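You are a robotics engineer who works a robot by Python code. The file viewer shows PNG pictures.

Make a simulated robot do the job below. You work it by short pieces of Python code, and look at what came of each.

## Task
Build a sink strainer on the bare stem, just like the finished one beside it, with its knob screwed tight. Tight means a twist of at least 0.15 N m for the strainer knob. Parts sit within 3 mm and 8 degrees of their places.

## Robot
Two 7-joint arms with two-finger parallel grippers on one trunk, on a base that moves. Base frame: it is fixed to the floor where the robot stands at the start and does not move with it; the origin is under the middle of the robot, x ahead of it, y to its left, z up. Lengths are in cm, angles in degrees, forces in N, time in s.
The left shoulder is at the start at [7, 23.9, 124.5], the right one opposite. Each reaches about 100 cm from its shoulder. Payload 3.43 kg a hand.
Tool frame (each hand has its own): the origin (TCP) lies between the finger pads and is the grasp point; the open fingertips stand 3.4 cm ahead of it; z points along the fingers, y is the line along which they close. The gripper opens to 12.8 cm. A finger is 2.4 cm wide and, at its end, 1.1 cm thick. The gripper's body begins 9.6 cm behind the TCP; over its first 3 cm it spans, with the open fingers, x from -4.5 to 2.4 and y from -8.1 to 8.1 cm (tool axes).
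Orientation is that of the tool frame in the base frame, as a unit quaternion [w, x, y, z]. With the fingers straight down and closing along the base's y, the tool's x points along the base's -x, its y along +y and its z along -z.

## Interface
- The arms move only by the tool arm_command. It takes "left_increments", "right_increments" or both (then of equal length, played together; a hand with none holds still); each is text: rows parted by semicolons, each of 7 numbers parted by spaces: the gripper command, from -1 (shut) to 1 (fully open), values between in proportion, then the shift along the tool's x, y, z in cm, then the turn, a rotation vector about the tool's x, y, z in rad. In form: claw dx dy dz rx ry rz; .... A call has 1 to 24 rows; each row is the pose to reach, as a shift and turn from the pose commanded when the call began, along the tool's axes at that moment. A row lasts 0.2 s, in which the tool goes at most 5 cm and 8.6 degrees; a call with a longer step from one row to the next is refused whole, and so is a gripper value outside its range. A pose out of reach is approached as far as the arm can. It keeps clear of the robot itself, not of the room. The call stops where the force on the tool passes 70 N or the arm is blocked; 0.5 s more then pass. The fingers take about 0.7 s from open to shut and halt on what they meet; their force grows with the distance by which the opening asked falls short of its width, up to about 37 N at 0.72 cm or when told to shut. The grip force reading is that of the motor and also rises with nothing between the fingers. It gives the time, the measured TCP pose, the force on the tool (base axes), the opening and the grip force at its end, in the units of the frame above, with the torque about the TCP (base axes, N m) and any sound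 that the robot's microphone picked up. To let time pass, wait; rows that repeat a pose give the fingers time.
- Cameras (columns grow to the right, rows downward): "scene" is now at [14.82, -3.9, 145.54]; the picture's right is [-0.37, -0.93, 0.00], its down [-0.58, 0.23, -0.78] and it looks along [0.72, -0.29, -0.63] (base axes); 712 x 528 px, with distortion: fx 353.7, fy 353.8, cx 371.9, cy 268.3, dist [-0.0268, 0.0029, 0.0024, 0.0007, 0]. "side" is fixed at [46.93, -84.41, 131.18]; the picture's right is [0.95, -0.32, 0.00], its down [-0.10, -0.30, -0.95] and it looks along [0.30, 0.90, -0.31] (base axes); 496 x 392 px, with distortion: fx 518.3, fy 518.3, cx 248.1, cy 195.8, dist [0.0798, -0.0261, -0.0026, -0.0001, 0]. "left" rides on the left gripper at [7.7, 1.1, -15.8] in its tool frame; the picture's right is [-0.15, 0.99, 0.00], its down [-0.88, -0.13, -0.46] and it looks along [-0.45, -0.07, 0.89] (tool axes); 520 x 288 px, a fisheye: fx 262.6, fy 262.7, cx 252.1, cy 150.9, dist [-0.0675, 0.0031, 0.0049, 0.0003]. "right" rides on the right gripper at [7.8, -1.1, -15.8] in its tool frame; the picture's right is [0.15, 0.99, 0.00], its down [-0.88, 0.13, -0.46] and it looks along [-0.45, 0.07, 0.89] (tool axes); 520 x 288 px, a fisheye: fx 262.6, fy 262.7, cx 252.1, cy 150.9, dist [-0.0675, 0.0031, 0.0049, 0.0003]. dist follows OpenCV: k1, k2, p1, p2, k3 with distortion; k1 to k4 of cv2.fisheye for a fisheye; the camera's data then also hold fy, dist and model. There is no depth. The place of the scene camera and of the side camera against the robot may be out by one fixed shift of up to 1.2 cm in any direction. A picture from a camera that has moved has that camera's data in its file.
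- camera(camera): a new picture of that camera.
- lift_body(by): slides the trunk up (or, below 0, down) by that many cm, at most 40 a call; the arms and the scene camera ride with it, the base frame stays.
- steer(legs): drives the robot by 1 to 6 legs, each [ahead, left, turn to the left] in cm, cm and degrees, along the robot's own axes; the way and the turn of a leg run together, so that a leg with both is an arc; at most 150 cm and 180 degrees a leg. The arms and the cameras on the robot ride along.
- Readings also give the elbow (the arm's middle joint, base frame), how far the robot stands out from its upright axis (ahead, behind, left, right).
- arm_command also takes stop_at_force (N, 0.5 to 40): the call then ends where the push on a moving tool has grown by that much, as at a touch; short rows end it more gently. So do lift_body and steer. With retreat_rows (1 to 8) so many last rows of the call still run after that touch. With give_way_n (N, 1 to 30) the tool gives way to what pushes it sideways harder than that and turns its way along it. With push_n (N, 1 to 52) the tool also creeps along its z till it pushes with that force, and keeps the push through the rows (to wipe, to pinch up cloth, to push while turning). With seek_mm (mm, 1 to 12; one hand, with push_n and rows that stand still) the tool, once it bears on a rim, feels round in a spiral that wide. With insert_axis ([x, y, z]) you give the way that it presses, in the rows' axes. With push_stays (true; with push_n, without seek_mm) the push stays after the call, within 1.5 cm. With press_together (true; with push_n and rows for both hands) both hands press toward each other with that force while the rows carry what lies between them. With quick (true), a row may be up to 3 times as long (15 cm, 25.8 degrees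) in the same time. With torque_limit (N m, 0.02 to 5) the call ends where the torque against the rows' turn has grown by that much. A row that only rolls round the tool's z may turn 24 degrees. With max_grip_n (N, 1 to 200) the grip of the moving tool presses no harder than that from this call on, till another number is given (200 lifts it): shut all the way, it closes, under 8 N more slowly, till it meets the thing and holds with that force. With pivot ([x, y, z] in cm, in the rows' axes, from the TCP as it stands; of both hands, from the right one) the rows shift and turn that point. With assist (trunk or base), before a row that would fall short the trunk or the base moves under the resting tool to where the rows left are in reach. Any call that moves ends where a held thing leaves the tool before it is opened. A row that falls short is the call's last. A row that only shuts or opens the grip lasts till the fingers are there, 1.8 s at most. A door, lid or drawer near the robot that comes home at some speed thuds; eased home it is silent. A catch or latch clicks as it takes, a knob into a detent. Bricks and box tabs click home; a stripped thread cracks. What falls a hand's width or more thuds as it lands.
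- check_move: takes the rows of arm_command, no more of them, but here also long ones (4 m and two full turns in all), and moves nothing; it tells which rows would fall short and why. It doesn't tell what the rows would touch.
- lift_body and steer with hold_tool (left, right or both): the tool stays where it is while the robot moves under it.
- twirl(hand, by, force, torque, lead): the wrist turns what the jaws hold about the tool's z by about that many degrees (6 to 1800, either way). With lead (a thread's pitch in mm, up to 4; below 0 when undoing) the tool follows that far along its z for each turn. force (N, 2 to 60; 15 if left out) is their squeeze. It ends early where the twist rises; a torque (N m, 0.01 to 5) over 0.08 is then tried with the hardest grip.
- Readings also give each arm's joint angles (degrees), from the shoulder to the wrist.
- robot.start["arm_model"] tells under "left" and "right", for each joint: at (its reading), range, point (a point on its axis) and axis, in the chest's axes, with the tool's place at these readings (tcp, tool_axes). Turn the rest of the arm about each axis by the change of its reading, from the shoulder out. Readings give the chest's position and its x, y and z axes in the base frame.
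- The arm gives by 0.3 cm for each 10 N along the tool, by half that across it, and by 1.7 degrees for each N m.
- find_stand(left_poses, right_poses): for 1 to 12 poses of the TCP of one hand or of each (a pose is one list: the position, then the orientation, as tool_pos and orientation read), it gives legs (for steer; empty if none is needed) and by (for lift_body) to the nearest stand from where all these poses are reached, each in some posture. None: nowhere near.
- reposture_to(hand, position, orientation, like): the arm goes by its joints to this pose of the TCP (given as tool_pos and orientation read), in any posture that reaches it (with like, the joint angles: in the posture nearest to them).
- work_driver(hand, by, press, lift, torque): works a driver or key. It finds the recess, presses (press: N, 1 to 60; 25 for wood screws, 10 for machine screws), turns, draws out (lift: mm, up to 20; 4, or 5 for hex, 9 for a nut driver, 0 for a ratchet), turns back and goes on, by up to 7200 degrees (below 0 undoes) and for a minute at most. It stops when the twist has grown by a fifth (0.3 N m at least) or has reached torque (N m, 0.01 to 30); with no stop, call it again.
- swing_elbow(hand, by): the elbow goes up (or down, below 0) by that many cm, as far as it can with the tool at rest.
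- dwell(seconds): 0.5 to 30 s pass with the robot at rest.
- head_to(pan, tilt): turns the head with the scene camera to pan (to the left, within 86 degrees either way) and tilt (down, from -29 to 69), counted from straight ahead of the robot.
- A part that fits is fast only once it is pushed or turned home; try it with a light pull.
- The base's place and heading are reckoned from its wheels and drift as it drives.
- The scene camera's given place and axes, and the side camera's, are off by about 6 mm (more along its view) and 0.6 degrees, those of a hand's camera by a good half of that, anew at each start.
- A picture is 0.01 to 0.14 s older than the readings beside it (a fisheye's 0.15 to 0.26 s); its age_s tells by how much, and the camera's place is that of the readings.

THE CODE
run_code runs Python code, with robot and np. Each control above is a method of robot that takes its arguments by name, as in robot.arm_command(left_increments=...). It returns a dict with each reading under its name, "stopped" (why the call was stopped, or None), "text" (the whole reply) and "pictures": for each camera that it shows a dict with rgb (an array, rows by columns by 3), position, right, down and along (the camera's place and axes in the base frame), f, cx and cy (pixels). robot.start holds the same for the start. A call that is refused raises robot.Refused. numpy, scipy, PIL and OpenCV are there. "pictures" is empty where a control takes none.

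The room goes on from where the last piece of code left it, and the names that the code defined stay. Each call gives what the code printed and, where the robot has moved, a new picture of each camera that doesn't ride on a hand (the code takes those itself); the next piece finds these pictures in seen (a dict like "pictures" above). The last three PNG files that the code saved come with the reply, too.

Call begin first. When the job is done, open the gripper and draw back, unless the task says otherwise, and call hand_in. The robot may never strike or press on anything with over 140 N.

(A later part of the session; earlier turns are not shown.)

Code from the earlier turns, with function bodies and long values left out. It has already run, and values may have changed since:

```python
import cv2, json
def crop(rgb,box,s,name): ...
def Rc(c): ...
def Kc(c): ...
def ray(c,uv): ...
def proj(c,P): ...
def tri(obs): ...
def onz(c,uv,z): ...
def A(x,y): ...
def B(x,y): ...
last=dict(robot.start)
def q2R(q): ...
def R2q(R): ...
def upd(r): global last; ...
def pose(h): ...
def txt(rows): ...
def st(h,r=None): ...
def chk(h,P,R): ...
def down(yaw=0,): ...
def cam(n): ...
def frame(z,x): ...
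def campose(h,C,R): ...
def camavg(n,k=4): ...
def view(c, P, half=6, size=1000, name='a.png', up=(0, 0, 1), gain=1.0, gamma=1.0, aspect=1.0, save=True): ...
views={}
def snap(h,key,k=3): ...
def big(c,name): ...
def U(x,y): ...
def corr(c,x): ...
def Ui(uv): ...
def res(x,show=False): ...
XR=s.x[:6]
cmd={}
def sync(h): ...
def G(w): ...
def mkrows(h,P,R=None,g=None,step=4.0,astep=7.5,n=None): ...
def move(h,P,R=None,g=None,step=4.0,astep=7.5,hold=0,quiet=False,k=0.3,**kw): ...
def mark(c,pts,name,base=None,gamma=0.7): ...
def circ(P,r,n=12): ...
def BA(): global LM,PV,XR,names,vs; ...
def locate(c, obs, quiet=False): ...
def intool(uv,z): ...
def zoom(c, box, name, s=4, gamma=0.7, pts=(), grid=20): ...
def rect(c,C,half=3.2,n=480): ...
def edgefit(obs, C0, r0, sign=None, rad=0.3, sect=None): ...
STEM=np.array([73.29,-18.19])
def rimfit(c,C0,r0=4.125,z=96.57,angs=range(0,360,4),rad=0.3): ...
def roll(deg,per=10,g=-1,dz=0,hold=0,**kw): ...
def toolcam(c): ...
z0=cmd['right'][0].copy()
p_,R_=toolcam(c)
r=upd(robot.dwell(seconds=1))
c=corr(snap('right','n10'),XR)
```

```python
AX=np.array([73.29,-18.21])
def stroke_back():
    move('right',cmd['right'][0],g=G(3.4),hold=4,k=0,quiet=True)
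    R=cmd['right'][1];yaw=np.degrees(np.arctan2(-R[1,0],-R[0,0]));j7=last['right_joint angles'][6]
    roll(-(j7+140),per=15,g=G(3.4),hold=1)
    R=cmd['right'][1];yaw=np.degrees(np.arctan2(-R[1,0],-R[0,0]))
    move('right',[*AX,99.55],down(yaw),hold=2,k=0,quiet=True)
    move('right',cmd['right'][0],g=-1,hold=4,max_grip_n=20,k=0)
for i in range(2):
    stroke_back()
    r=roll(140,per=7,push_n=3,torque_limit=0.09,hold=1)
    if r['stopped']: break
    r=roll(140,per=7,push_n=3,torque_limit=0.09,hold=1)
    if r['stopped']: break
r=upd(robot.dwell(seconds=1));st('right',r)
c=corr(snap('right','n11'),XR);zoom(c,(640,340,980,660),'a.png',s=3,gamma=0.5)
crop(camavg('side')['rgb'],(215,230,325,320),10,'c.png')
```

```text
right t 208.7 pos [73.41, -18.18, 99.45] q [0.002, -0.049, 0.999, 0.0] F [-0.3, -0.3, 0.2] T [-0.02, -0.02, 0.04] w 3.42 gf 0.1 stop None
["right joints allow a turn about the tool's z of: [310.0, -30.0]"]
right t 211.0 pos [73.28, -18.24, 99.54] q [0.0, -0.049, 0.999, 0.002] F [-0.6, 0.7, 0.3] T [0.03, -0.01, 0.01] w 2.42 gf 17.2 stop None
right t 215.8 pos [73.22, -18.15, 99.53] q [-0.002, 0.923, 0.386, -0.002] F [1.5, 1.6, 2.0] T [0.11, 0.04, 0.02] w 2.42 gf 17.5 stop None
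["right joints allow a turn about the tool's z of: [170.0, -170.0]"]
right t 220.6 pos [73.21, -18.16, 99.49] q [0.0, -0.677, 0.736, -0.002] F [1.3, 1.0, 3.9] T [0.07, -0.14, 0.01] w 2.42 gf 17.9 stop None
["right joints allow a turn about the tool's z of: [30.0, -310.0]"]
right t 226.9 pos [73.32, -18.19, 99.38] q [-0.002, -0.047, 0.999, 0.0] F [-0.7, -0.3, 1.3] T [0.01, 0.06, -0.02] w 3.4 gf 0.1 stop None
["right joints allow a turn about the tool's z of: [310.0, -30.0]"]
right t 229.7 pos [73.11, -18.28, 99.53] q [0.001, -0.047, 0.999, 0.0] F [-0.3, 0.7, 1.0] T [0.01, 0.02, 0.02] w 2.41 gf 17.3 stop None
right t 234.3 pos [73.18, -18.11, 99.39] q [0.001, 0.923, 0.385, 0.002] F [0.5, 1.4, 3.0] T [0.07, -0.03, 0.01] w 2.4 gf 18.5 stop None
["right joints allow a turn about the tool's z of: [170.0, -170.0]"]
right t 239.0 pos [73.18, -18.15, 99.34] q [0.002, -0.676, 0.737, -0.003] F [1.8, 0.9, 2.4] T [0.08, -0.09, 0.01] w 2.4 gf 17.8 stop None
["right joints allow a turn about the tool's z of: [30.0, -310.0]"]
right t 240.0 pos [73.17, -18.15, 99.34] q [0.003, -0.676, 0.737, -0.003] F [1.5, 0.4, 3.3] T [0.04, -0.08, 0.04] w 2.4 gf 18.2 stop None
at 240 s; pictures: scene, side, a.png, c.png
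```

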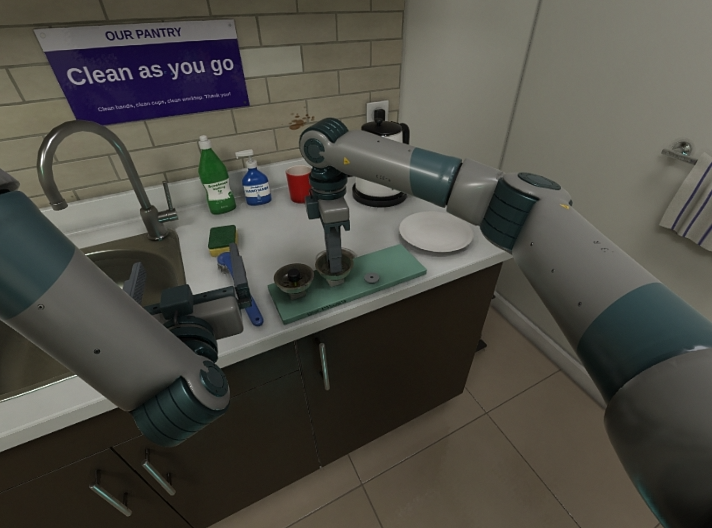

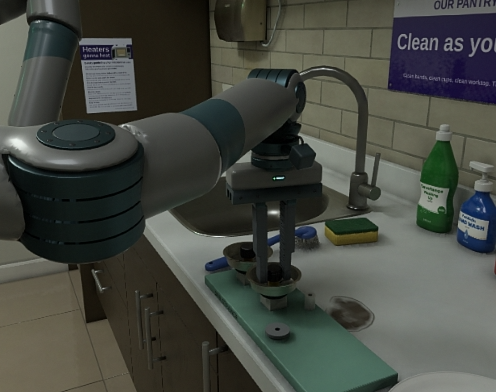

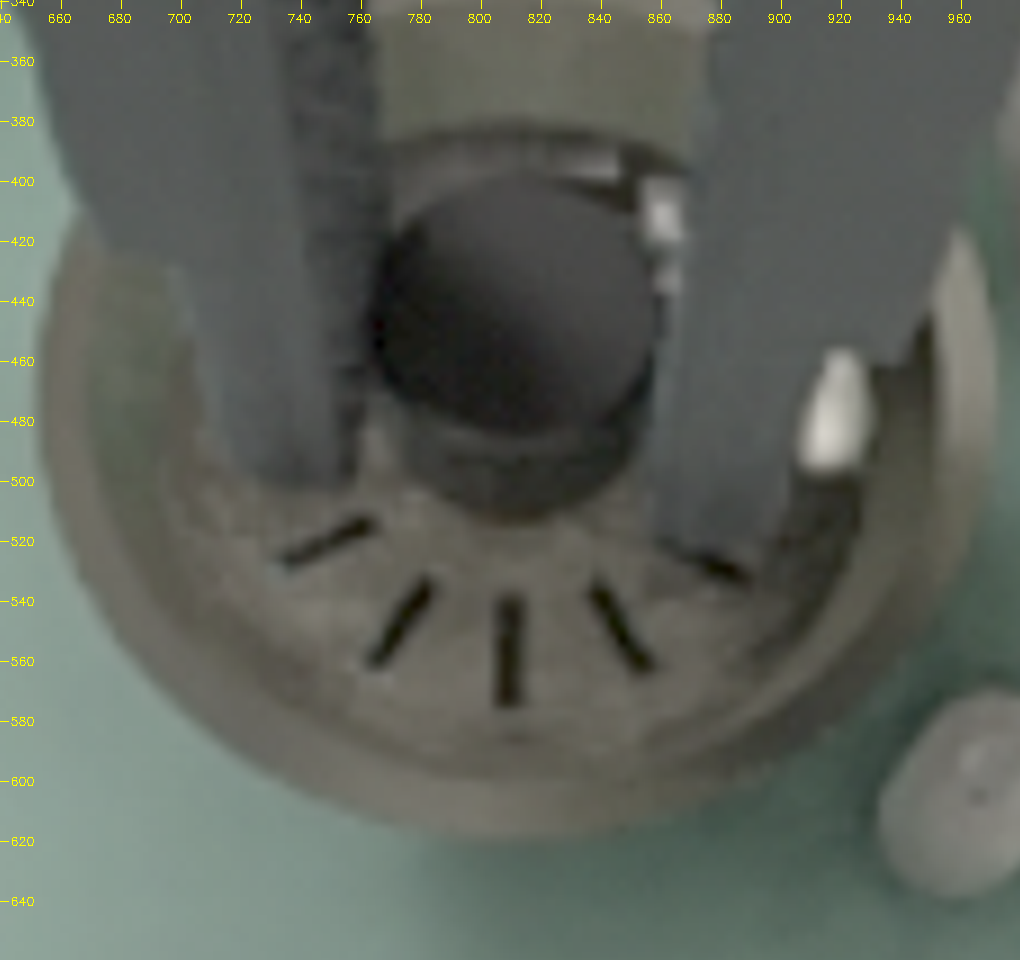

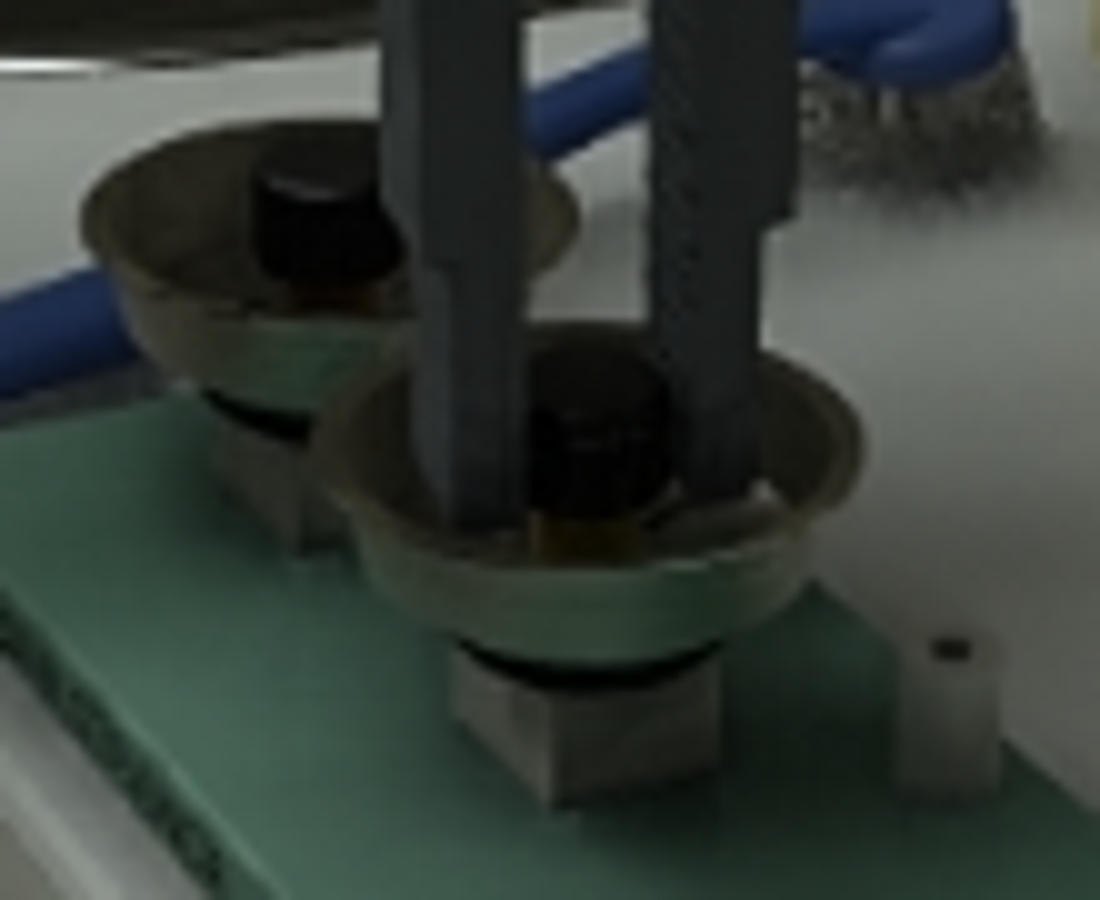

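```python
AX=np.array([73.34,-18.18])
print(last['right_elbow'])
for i in range(2):
    stroke_back()
    for j in range(3):
        r=roll(95,per=5,push_n=3,torque_limit=0.09,hold=1)
        if r['stopped']: break
    if r['stopped']: break
r=upd(robot.dwell(seconds=1));st('right',r);print(last['right_elbow'])
c=corr(snap('right','n12'),XR);zoom(c,(640,340,980,660),'a.png',s=3,gamma=0.5)
crop(camavg('side')['rgb'],(215,230,325,320),10,'c.png')
```

```text
[46.94, -39.55, 119.26]
right t 245.9 pos [73.15, -18.24, 99.4] q [0.0, -0.045, 0.999, 0.0] F [-0.1, -0.4, -0.3] T [-0.03, 0.0, -0.01] w 3.4 gf 0.0 stop None
["right joints allow a turn about the tool's z of: [310.0, -30.0]"]
right t 248.2 pos [73.36, -18.16, 99.48] q [0.002, -0.044, 0.999, 0.0] F [-0.1, 0.9, 0.5] T [0.05, 0.06, -0.02] w 2.41 gf 18.0 stop None
right t 252.6 pos [73.16, -18.31, 99.37] q [0.001, 0.707, 0.708, -0.002] F [-1.7, -0.9, 3.0] T [-0.09, 0.16, 0.01] w 2.41 gf 18.7 stop None
["right joints allow a turn about the tool's z of: [220.0, -120.0]"]
right t 257.0 pos [73.18, -18.28, 99.35] q [0.0, 0.999, -0.04, -0.001] F [-0.9, 0.6, 3.0] T [0.05, 0.06, 0.03] w 2.41 gf 18.8 stop None
["right joints allow a turn about the tool's z of: [120.0, -220.0]"]
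right t 262.4 pos [73.2, -18.29, 99.33] q [0.001, -0.645, 0.764, 0.002] F [-0.4, -0.3, 3.1] T [-0.02, 0.07, 0.09] w 2.41 gf 18.6 stop None
["right joints allow a turn about the tool's z of: [30.0, -310.0]"]
right t 268.5 pos [73.38, -18.25, 99.41] q [0.0, -0.043, 0.999, -0.001] F [0.3, -0.2, 0.5] T [-0.02, 0.03, -0.01] w 3.43 gf 0.1 stop None
["right joints allow a turn about the tool's z of: [310.0, -30.0]"]
right t 270.9 pos [73.34, -18.24, 99.43] q [-0.001, -0.043, 0.999, 0.001] F [-1.1, 0.8, 0.4] T [0.03, 0.0, 0.01] w 2.41 gf 18.6 stop None
right t 272.1 pos [73.31, -18.24, 99.42] q [0.0, 0.036, 0.999, 0.0] F [-0.2, -1.1, 0.7] T [0.04, 0.01, -0.01] w 2.41 gf 17.5 stop stopped in row 4 (right hand): the torque grew by the amount asked; the commanded pose is now the measured one
["right joints allow a turn about the tool's z of: [300.0, -40.0]", 'stopped in row 4 (right hand): the torque grew by the amount asked; the commanded pose is now the measured one']
right t 273.1 pos [73.31, -18.24, 99.42] q [0.0, 0.035, 0.999, -0.001] F [-0.6, -0.2, 0.3] T [-0.01, 0.04, -0.02] w 2.41 gf 17.4 stop None
[46.71, -39.89, 121.61]
at 273 s; pictures: scene, side, a.png, c.png
```

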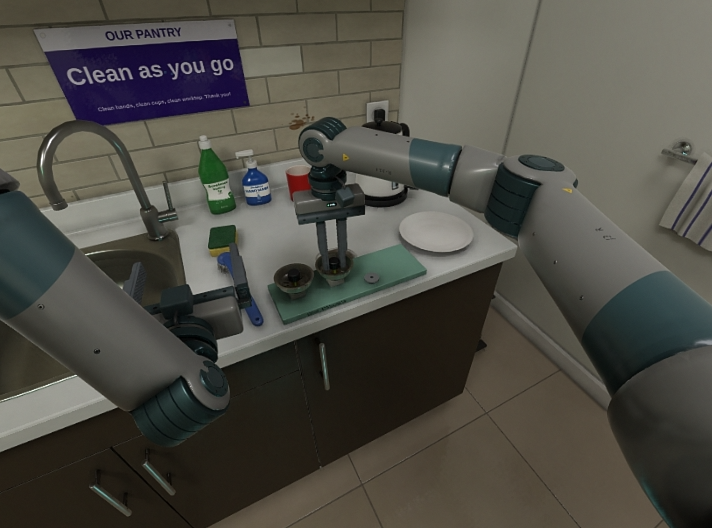

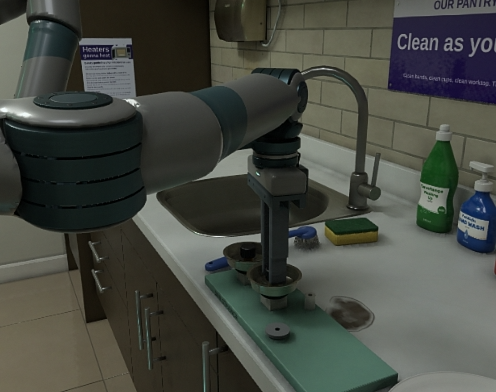

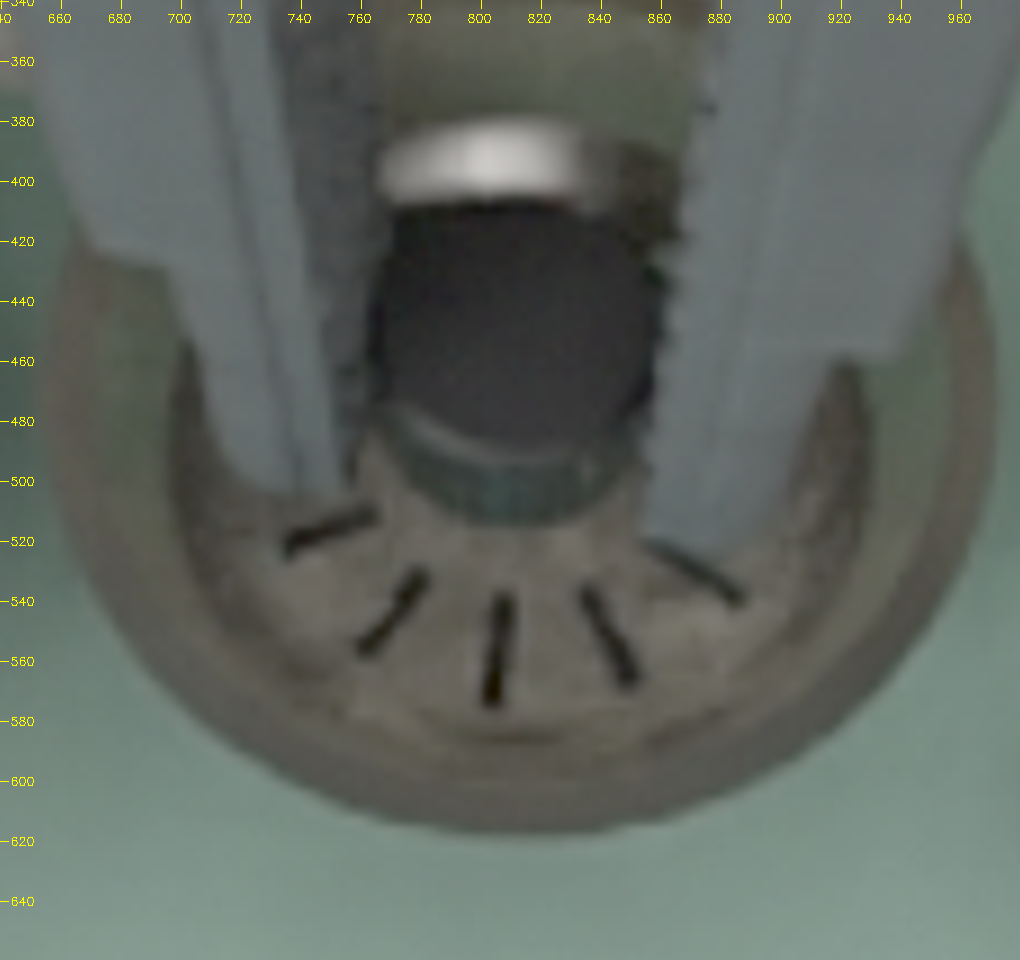

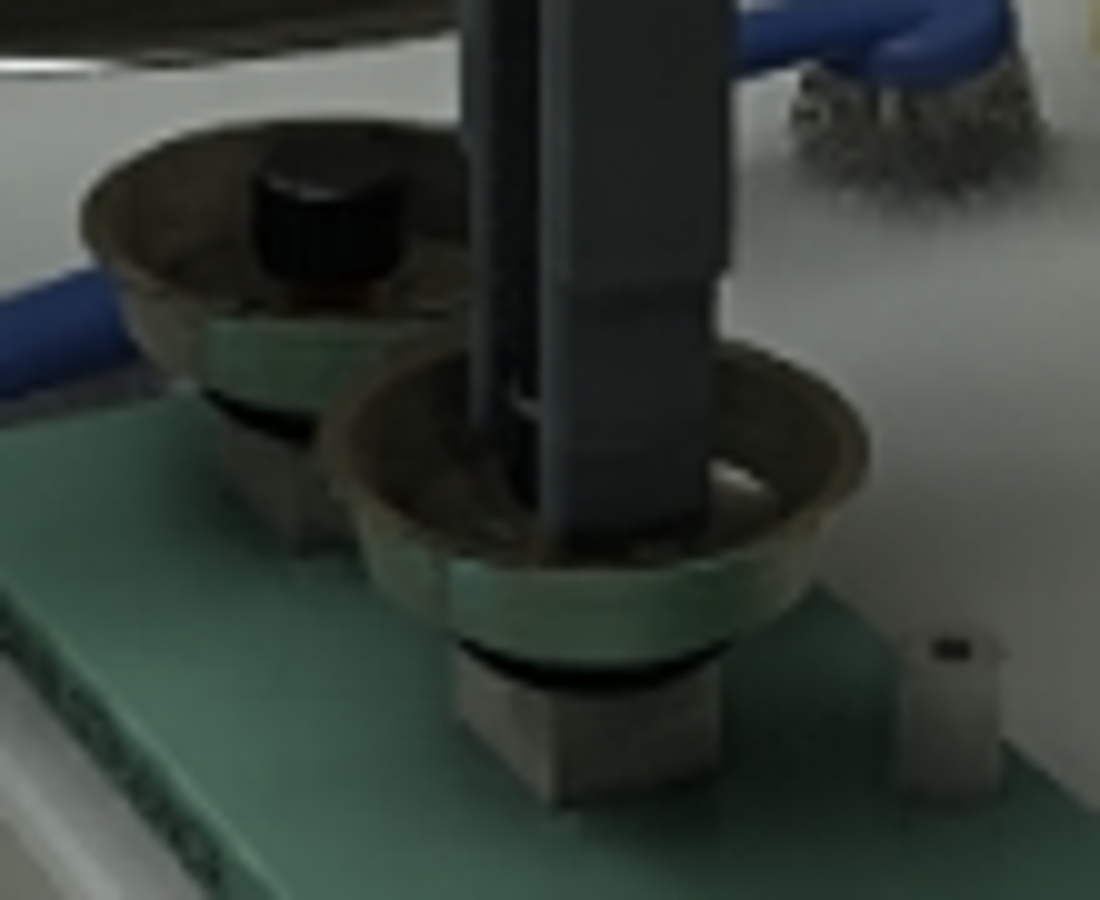

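```python
move('right',cmd['right'][0],g=-1,hold=4,max_grip_n=200,k=0)
def meanT(n=5):
    T=[]
    for i in range(n):
        r=upd(robot.dwell(seconds=0.5));T.append(r['right_torque']+r['right_force'])
    return np.mean(T,0)
print(meanT().round(3))
tot=0
for i in range(12):
    r=upd(robot.arm_command(right_increments=txt([[-1,0,0,0,0,0,np.radians(a)] for a in (1,2,3,3)])));tot+=3
    T=meanT(3);R=pose('right')[1]
    print(tot,T.round(3),'yaw',np.degrees(np.arctan2(-R[1,0],-R[0,0])).round(1),r['right_grip_width'],r['right_gripper_force'],r['stopped'],[l for l in r['text'].split('\n') if 'sound' in l or 'heard' in l])
    if T[2]>0.21: break
sync('right')
c=corr(snap('right','n13'),XR);zoom(c,(640,340,980,660),'a.png',s=3,gamma=0.5)
crop(camavg('side')['rgb'],(215,230,325,320),10,'c.png')
```

```text
right t 274.2 pos [73.32, -18.25, 99.42] q [-0.001, 0.035, 0.999, 0.0] F [-1.1, 0.9, 1.6] T [0.01, 0.05, 0.03] w 2.37 gf 35.6 stop None
[ 0.036  0.056  0.004 -0.88   0.78   0.78 ]
3 [-0.01  -0.097 -0.003  1.467  0.133  0.967] yaw -7.0 2.37 35.9 None []
6 [ 0.027  0.03   0.08  -1.167  0.167  0.967] yaw -9.8 2.37 36.0 None []
9 [ 0.047  0.033  0.06  -1.233  0.733  0.6  ] yaw -13.1 2.37 35.6 None []
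12 [ 0.03   0.01   0.053 -0.867  0.733  0.633] yaw -15.7 2.37 36.2 None []
15 [ 0.05  -0.013  0.077 -0.867 -0.1    1.4  ] yaw -18.8 2.37 36.0 None []
18 [ 0.037  0.013  0.07  -1.833  0.233  0.4  ] yaw -22.1 2.37 36.4 None []
21 [ 0.023  0.02   0.077 -1.3   -0.033  0.6  ] yaw -24.8 2.37 35.4 None []
24 [ 0.08  -0.01   0.097 -0.833  1.167 -0.467] yaw -27.9 2.37 36.1 None []
27 [ 0.047  0.117  0.063 -1.133  0.667  0.6  ] yaw -31.1 2.37 36.1 None []
30 [-0.07   0.193  0.067 -1.867 -0.767  0.967] yaw -33.8 2.37 36.2 None []
33 [ 0.037  0.01   0.09  -0.267 -0.067  0.5  ] yaw -36.8 2.37 36.0 None []
36 [ 0.033  0.003  0.06  -0.467  0.233  0.433] yaw -40.0 2.37 36.0 None []
at 307 s; pictures: scene, side, a.png, c.png
```

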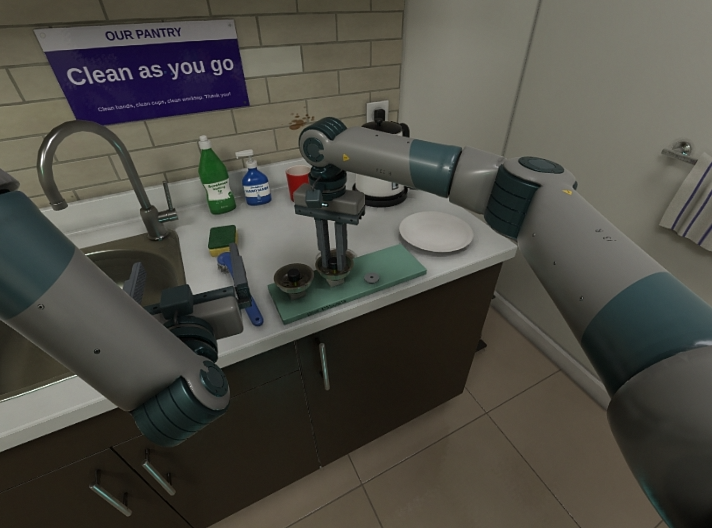

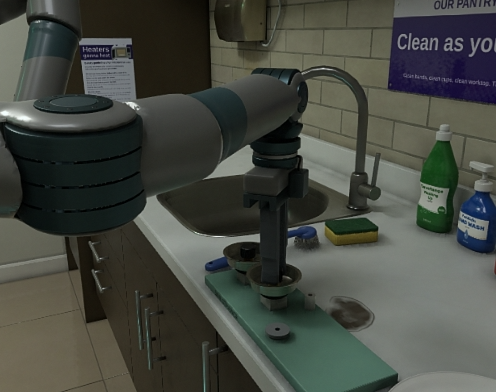

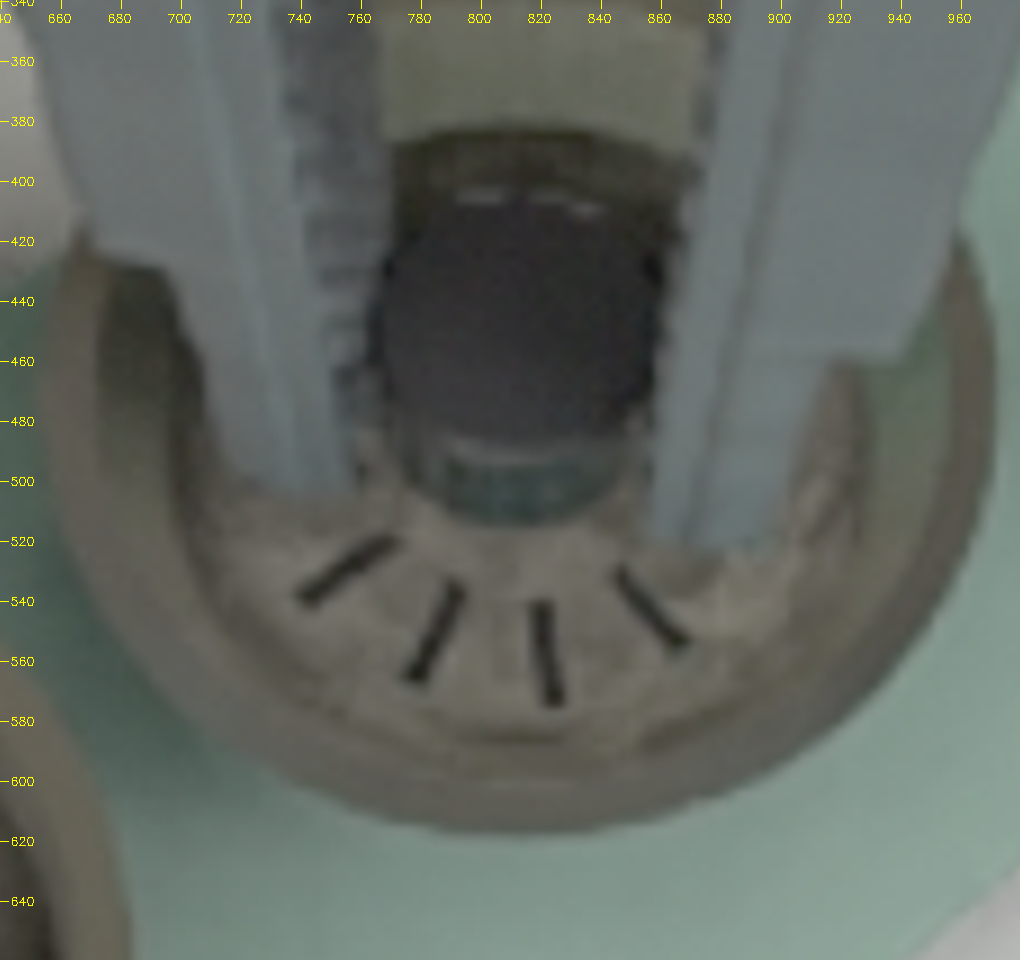

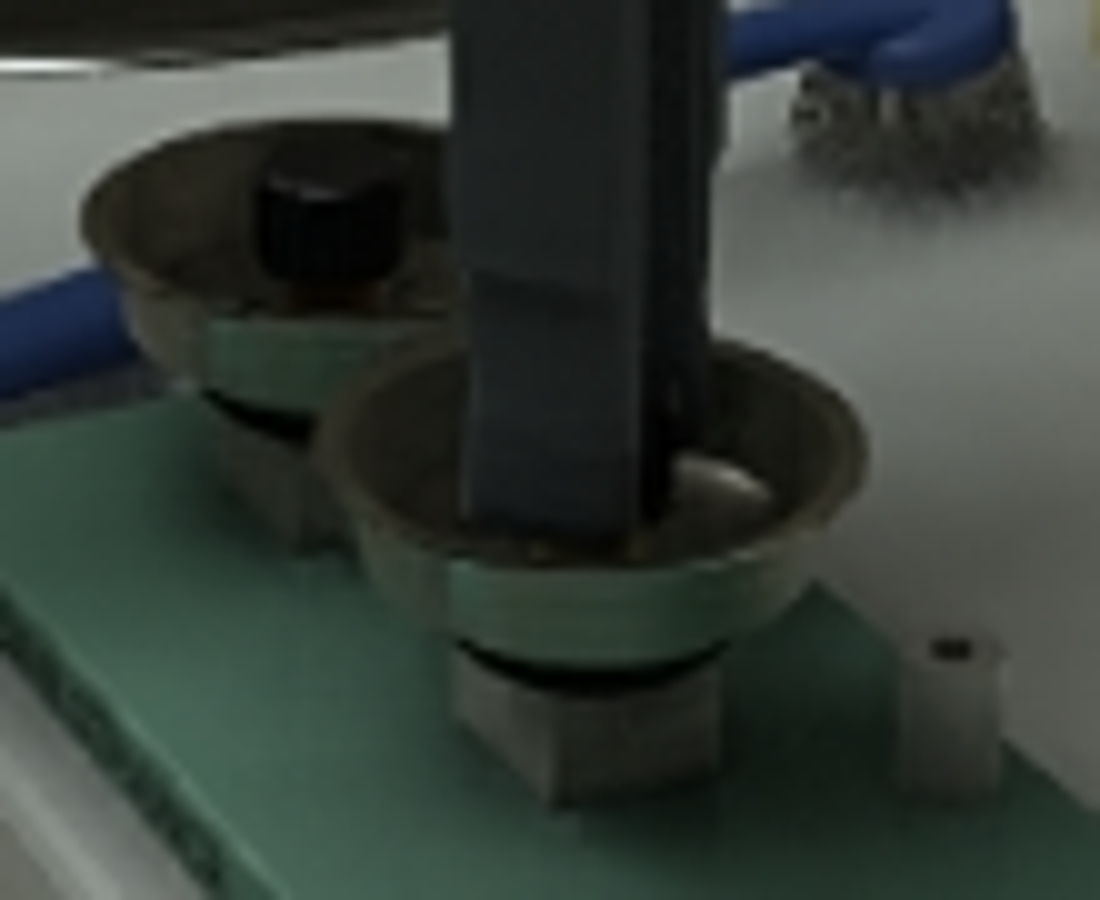

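```python
def slotang(c,C=None,z=94.35):
    if C is None: C=rimfit(c,STEM)[0][:2]
    p_,R_=toolcam(c);a0=np.arctan2(R_[1,0],R_[0,0])
    a=a0+np.radians(np.arange(-45,45,0.5));rr=np.linspace(1.6,2.3,8)
    P=np.stack([C[0]+rr[:,None]*np.cos(a),C[1]+rr[:,None]*np.sin(a),np.full((8,len(a)),z)],-1)
    uv=proj(c,P.reshape(-1,3)).reshape(8,-1,2).astype(np.float32)
    v=cv2.remap(c['rgb'].astype(np.float32).mean(2),uv[...,0],uv[...,1],cv2.INTER_CUBIC).mean(0)
    s=np.sum(-(v-v.mean())*np.exp(12j*a));return round(float(np.degrees(np.angle(s))/12),1)
for v in ['n4','n6','n7','n8','n9','n10','n11','n12','n13']: print(v,slotang(corr(views[v],XR)))
for i in range(6):
    r=upd(robot.arm_command(right_increments=txt([[-1,0,0,0,0,0,np.radians(a)] for a in (2,4,6,8,10,12)]),torque_limit=0.17));tot+=12
    t0=r['right_torque'];T=meanT(3);R=pose('right')[1]
    c=corr(snap('right','q%d'%i,1),XR)
    print(tot,t0,T.round(3),'yaw',np.degrees(np.arctan2(-R[1,0],-R[0,0])).round(1),'slots',slotang(c),r['right_tool_pos'],r['stopped'])
    if T[2]>0.2 or r['stopped']: break
sync('right')
zoom(c,(640,340,980,660),'a.png',s=3,gamma=0.5)
crop(camavg('side')['rgb'],(215,230,325,320),10,'c.png')
```

```text
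n4 6.5
n6 1.9
n7 0.7
n8 1.6
n9 3.3
n10 1.0
n11 2.6
n12 -1.5
n13 5.3
48 [-0.12, -0.05, 0.13] [-0.003  0.047  0.103 -0.7   -0.033 -0.033] yaw -52.1 slots 2.5 [73.28, -18.3, 99.46] None
60 [0.03, -0.01, 0.16] [ 0.03   0.04   0.063 -1.067  0.3    0.367] yaw -64.0 slots -1.4 [73.32, -18.31, 99.45] None
72 [0.05, -0.02, 0.14] [ 0.043  0.033  0.103 -1.     1.     0.5  ] yaw -75.9 slots -4.5 [73.24, -18.29, 99.51] None
84 [0.02, 0.12, 0.14] [ 0.027  0.003  0.077 -1.433  0.833  0.167] yaw -87.6 slots -9.2 [73.24, -18.31, 99.53] None
96 [0.0, -0.01, 0.18] [-0.003 -0.093  0.113  2.067  0.233  0.667] yaw -99.8 slots -13.3 [73.23, -18.3, 99.52] None
108 [0.01, -0.19, 0.2] [-0.003 -0.013  0.12  -0.167  0.367  0.633] yaw -112.0 slots 13.1 [73.26, -18.29, 99.52] None
at 328 s; pictures: scene, side, a.png, c.png
```

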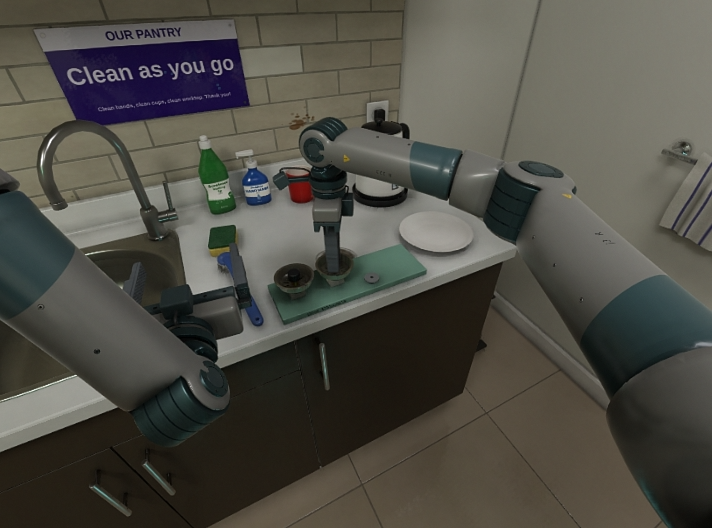

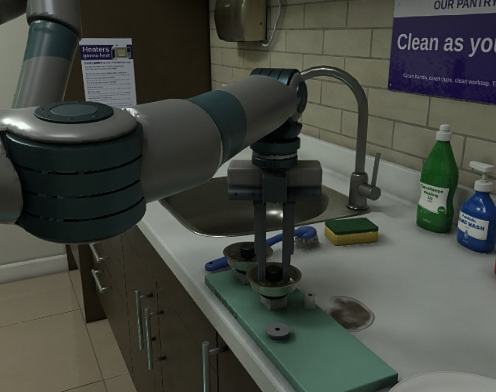

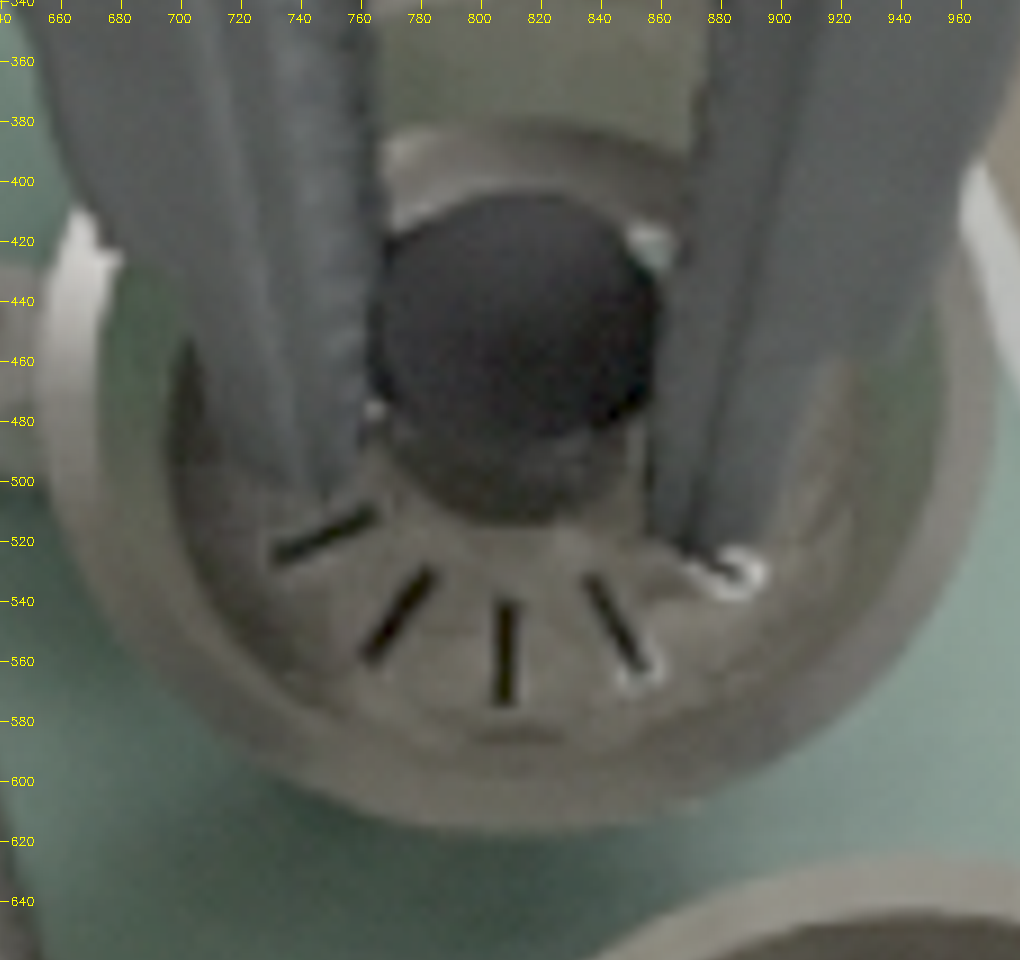

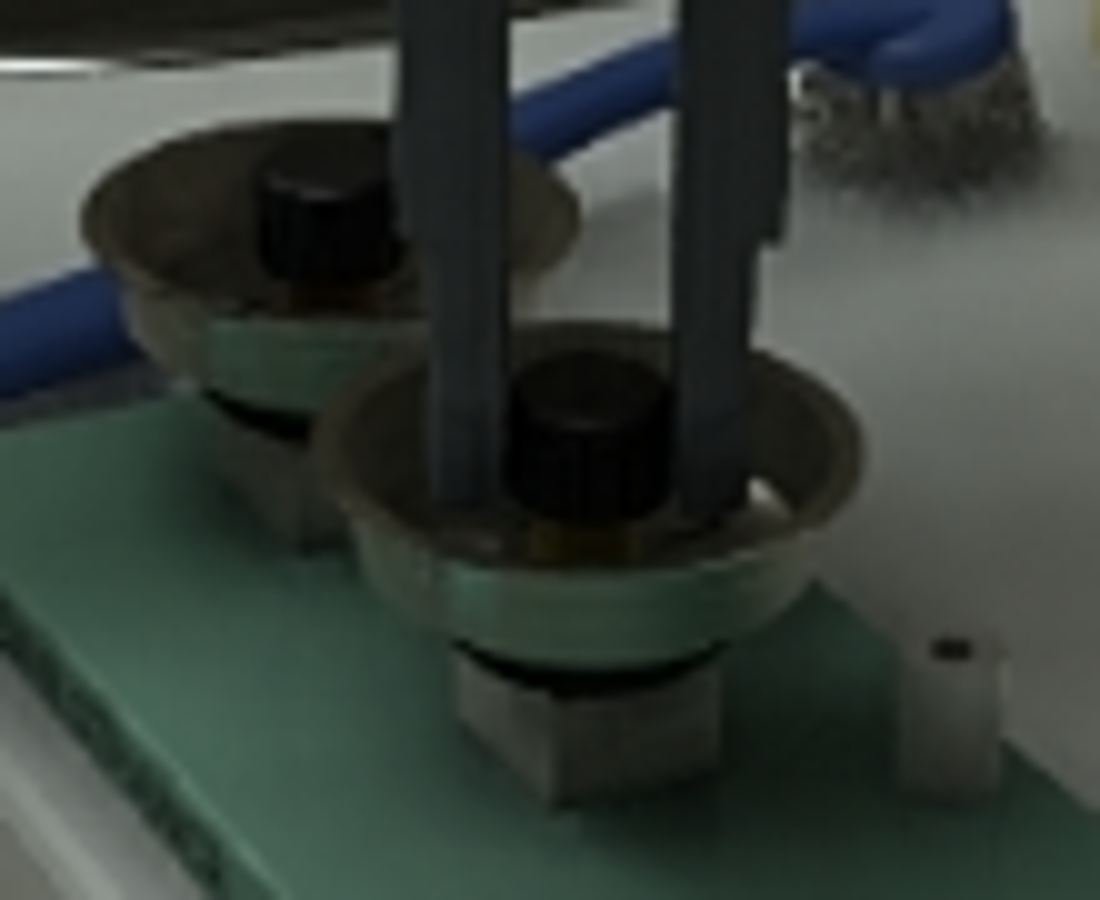

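```python
for i in range(5):
    r=upd(robot.arm_command(right_increments=txt([[-1,0,0,0,0,0,np.radians(a)] for a in (2,4,6,8,10,12)]),torque_limit=0.22,push_n=4));tot+=12
    t0=r['right_torque'];T=meanT(3);R=pose('right')[1]
    c=corr(snap('right','q%d'%i,1),XR)
    print(tot,t0,T.round(3),'yaw',np.degrees(np.arctan2(-R[1,0],-R[0,0])).round(1),'slots',slotang(c),r['right_tool_pos'],r['stopped'],[l for l in r['text'].split('\n') if not l.startswith(('left_','right','trunk','robot x','stands','chest','head','time'))])
    if T[2]>0.2 or t0[2]>0.29 or r['stopped']: break
sync('right')
mark(c,[],'a.png')
crop(camavg('side')['rgb'],(195,220,410,392),5,'c.png')
```

```text
120 [0.0, -0.05, 0.15] [ 0.01  -0.033  0.09  -1.067  0.067  3.933] yaw -123.9 slots 9.2 [73.26, -18.29, 99.51] None []
132 [-0.04, 0.04, 0.19] [-0.037  0.04   0.13  -0.933 -0.233  4.1  ] yaw -135.7 slots 5.2 [73.27, -18.29, 99.5] None []
144 [-0.02, -0.04, 0.24] [-0.023 -0.017  0.12   0.5   -0.133  4.5  ] yaw -147.8 slots 0.4 [73.25, -18.29, 99.5] None []
156 [0.02, 0.03, 0.22] [ 0.03   0.02   0.137 -0.767  0.567  3.333] yaw -159.7 slots -1.8 [73.28, -18.27, 99.48] None []
168 [-0.02, 0.01, 0.23] [-0.02  -0.007  0.157  0.967  0.167  4.233] yaw -171.9 slots -6.3 [73.18, -18.17, 99.47] None []
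at 347 s; pictures: scene, side, a.png, c.png
```

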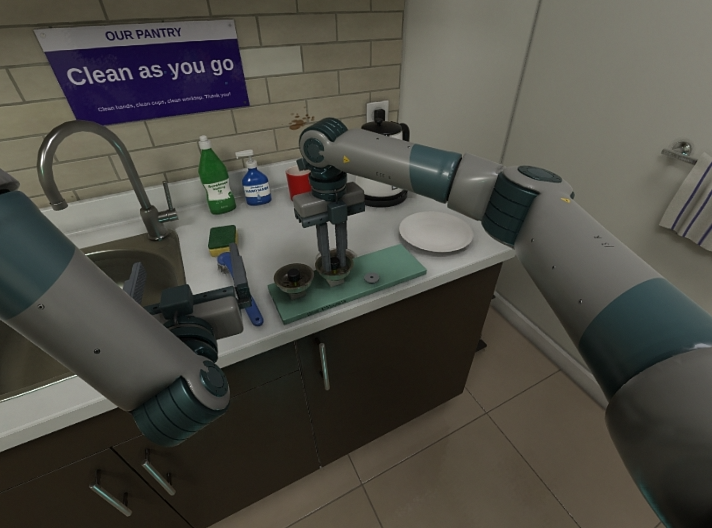

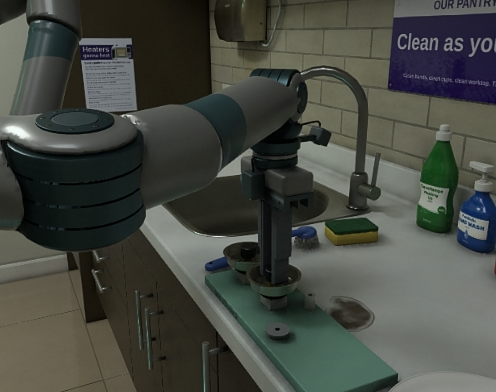

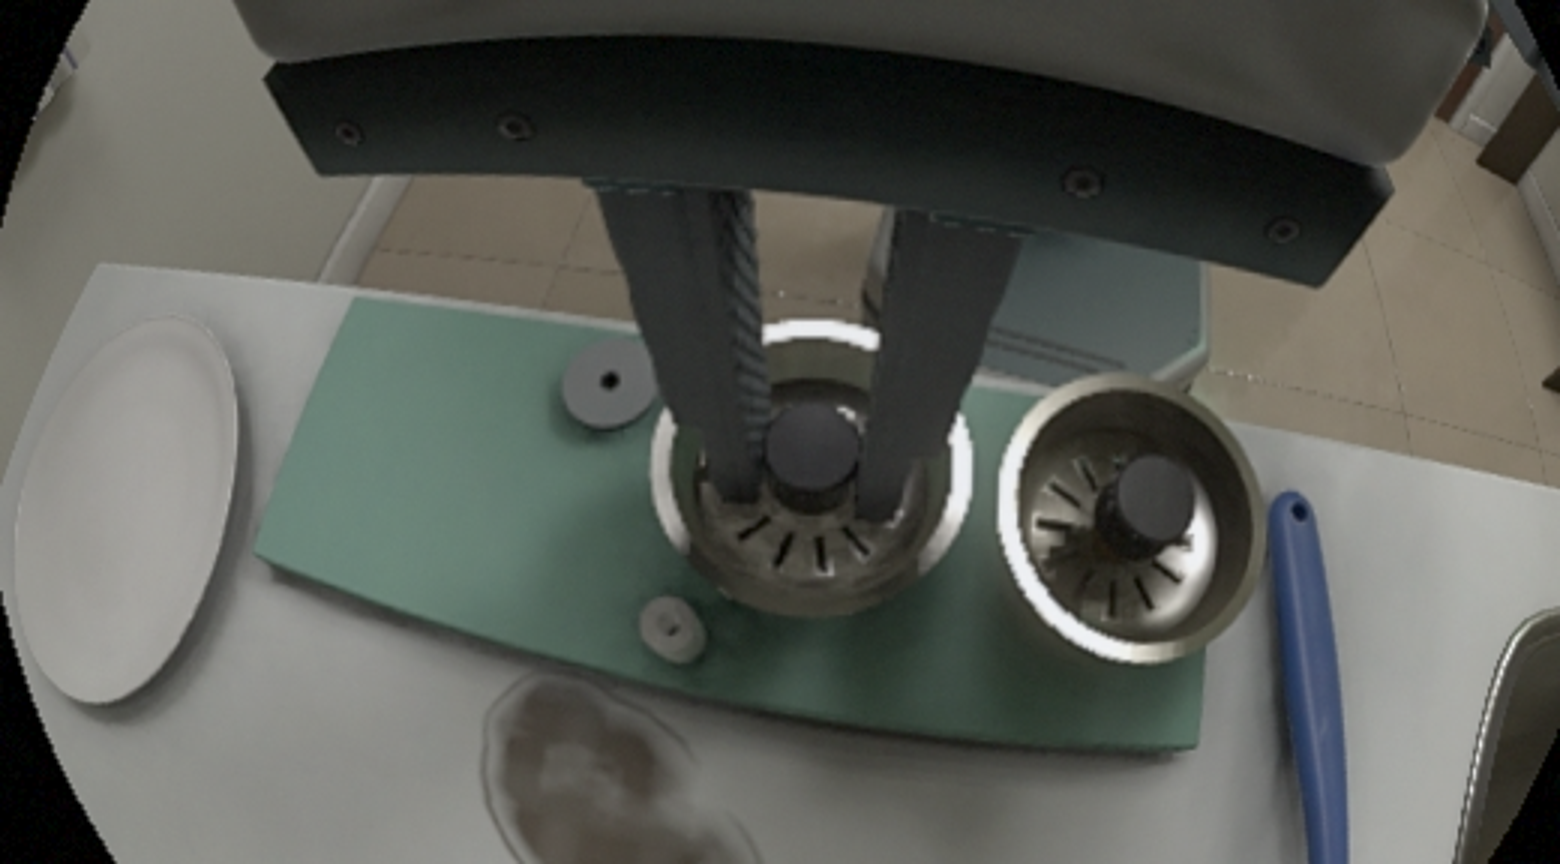

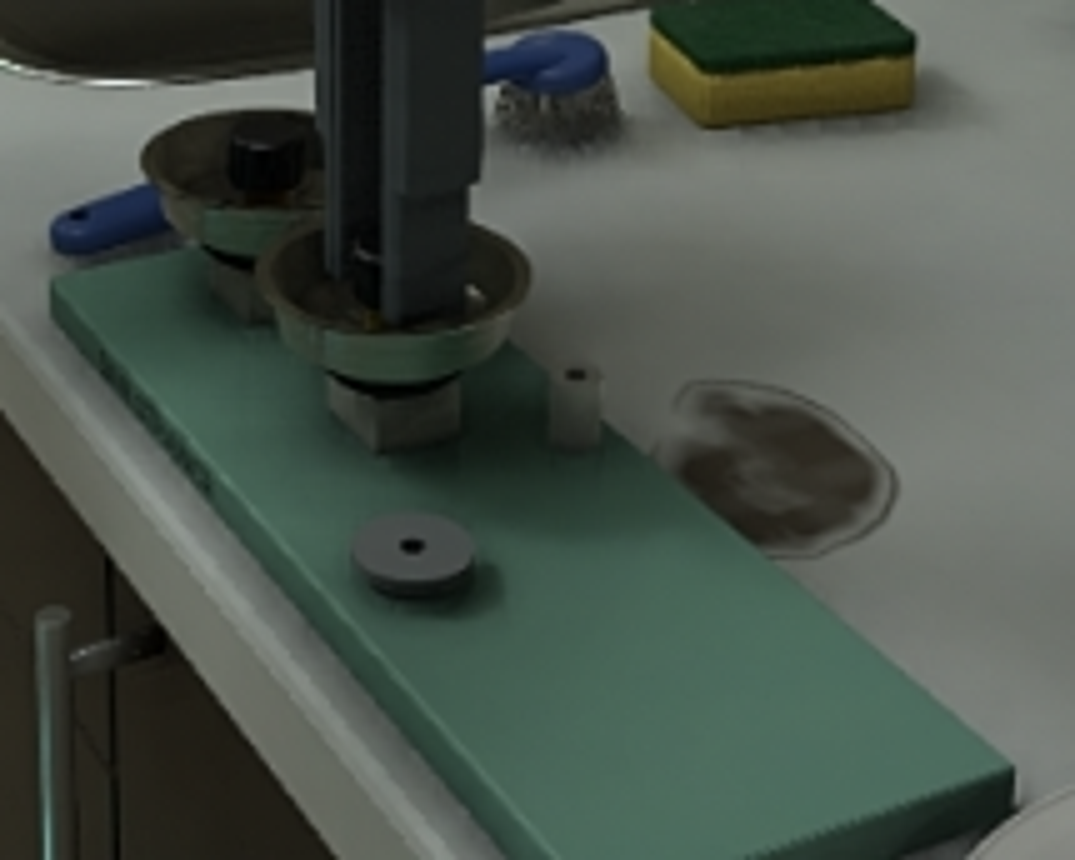

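```python
for i in range(5):
    r=upd(robot.arm_command(right_increments=txt([[-1,0,0,0,0,0,np.radians(a)] for a in (2,4,6,8,10,12)]),torque_limit=0.22,push_n=4));tot+=12
    t0=r['right_torque'];T=meanT(4);R=pose('right')[1]
    c=corr(snap('right','q%d'%i,1),XR);sa=slotang(c)
    print(tot,t0,T.round(3),'yaw',np.degrees(np.arctan2(-R[1,0],-R[0,0])).round(1),'slots',sa,r['right_tool_pos'],r['stopped'],[l for l in r['text'].split('\n') if not l.startswith(('left_','right','trunk','robot x','stands','chest','head','time'))])
    if T[2]>0.24 or t0[2]>0.33 or r['stopped'] or 2<sa<8.5: break
sync('right')
mark(c,[],'a.png')
```

```text
180 [0.0, -0.06, 0.28] [-2.00e-03 -2.80e-02  1.20e-01  9.75e-01  7.50e-02  3.95e+00] yaw 175.9 slots -11.0 [73.17, -18.17, 99.45] None []
192 [0.0, -0.05, 0.31] [-0.028 -0.042  0.295  1.25  -0.425  4.425] yaw 164.6 slots 14.6 [73.17, -18.17, 99.45] None []
at 356 s; pictures: scene, side, a.png
```

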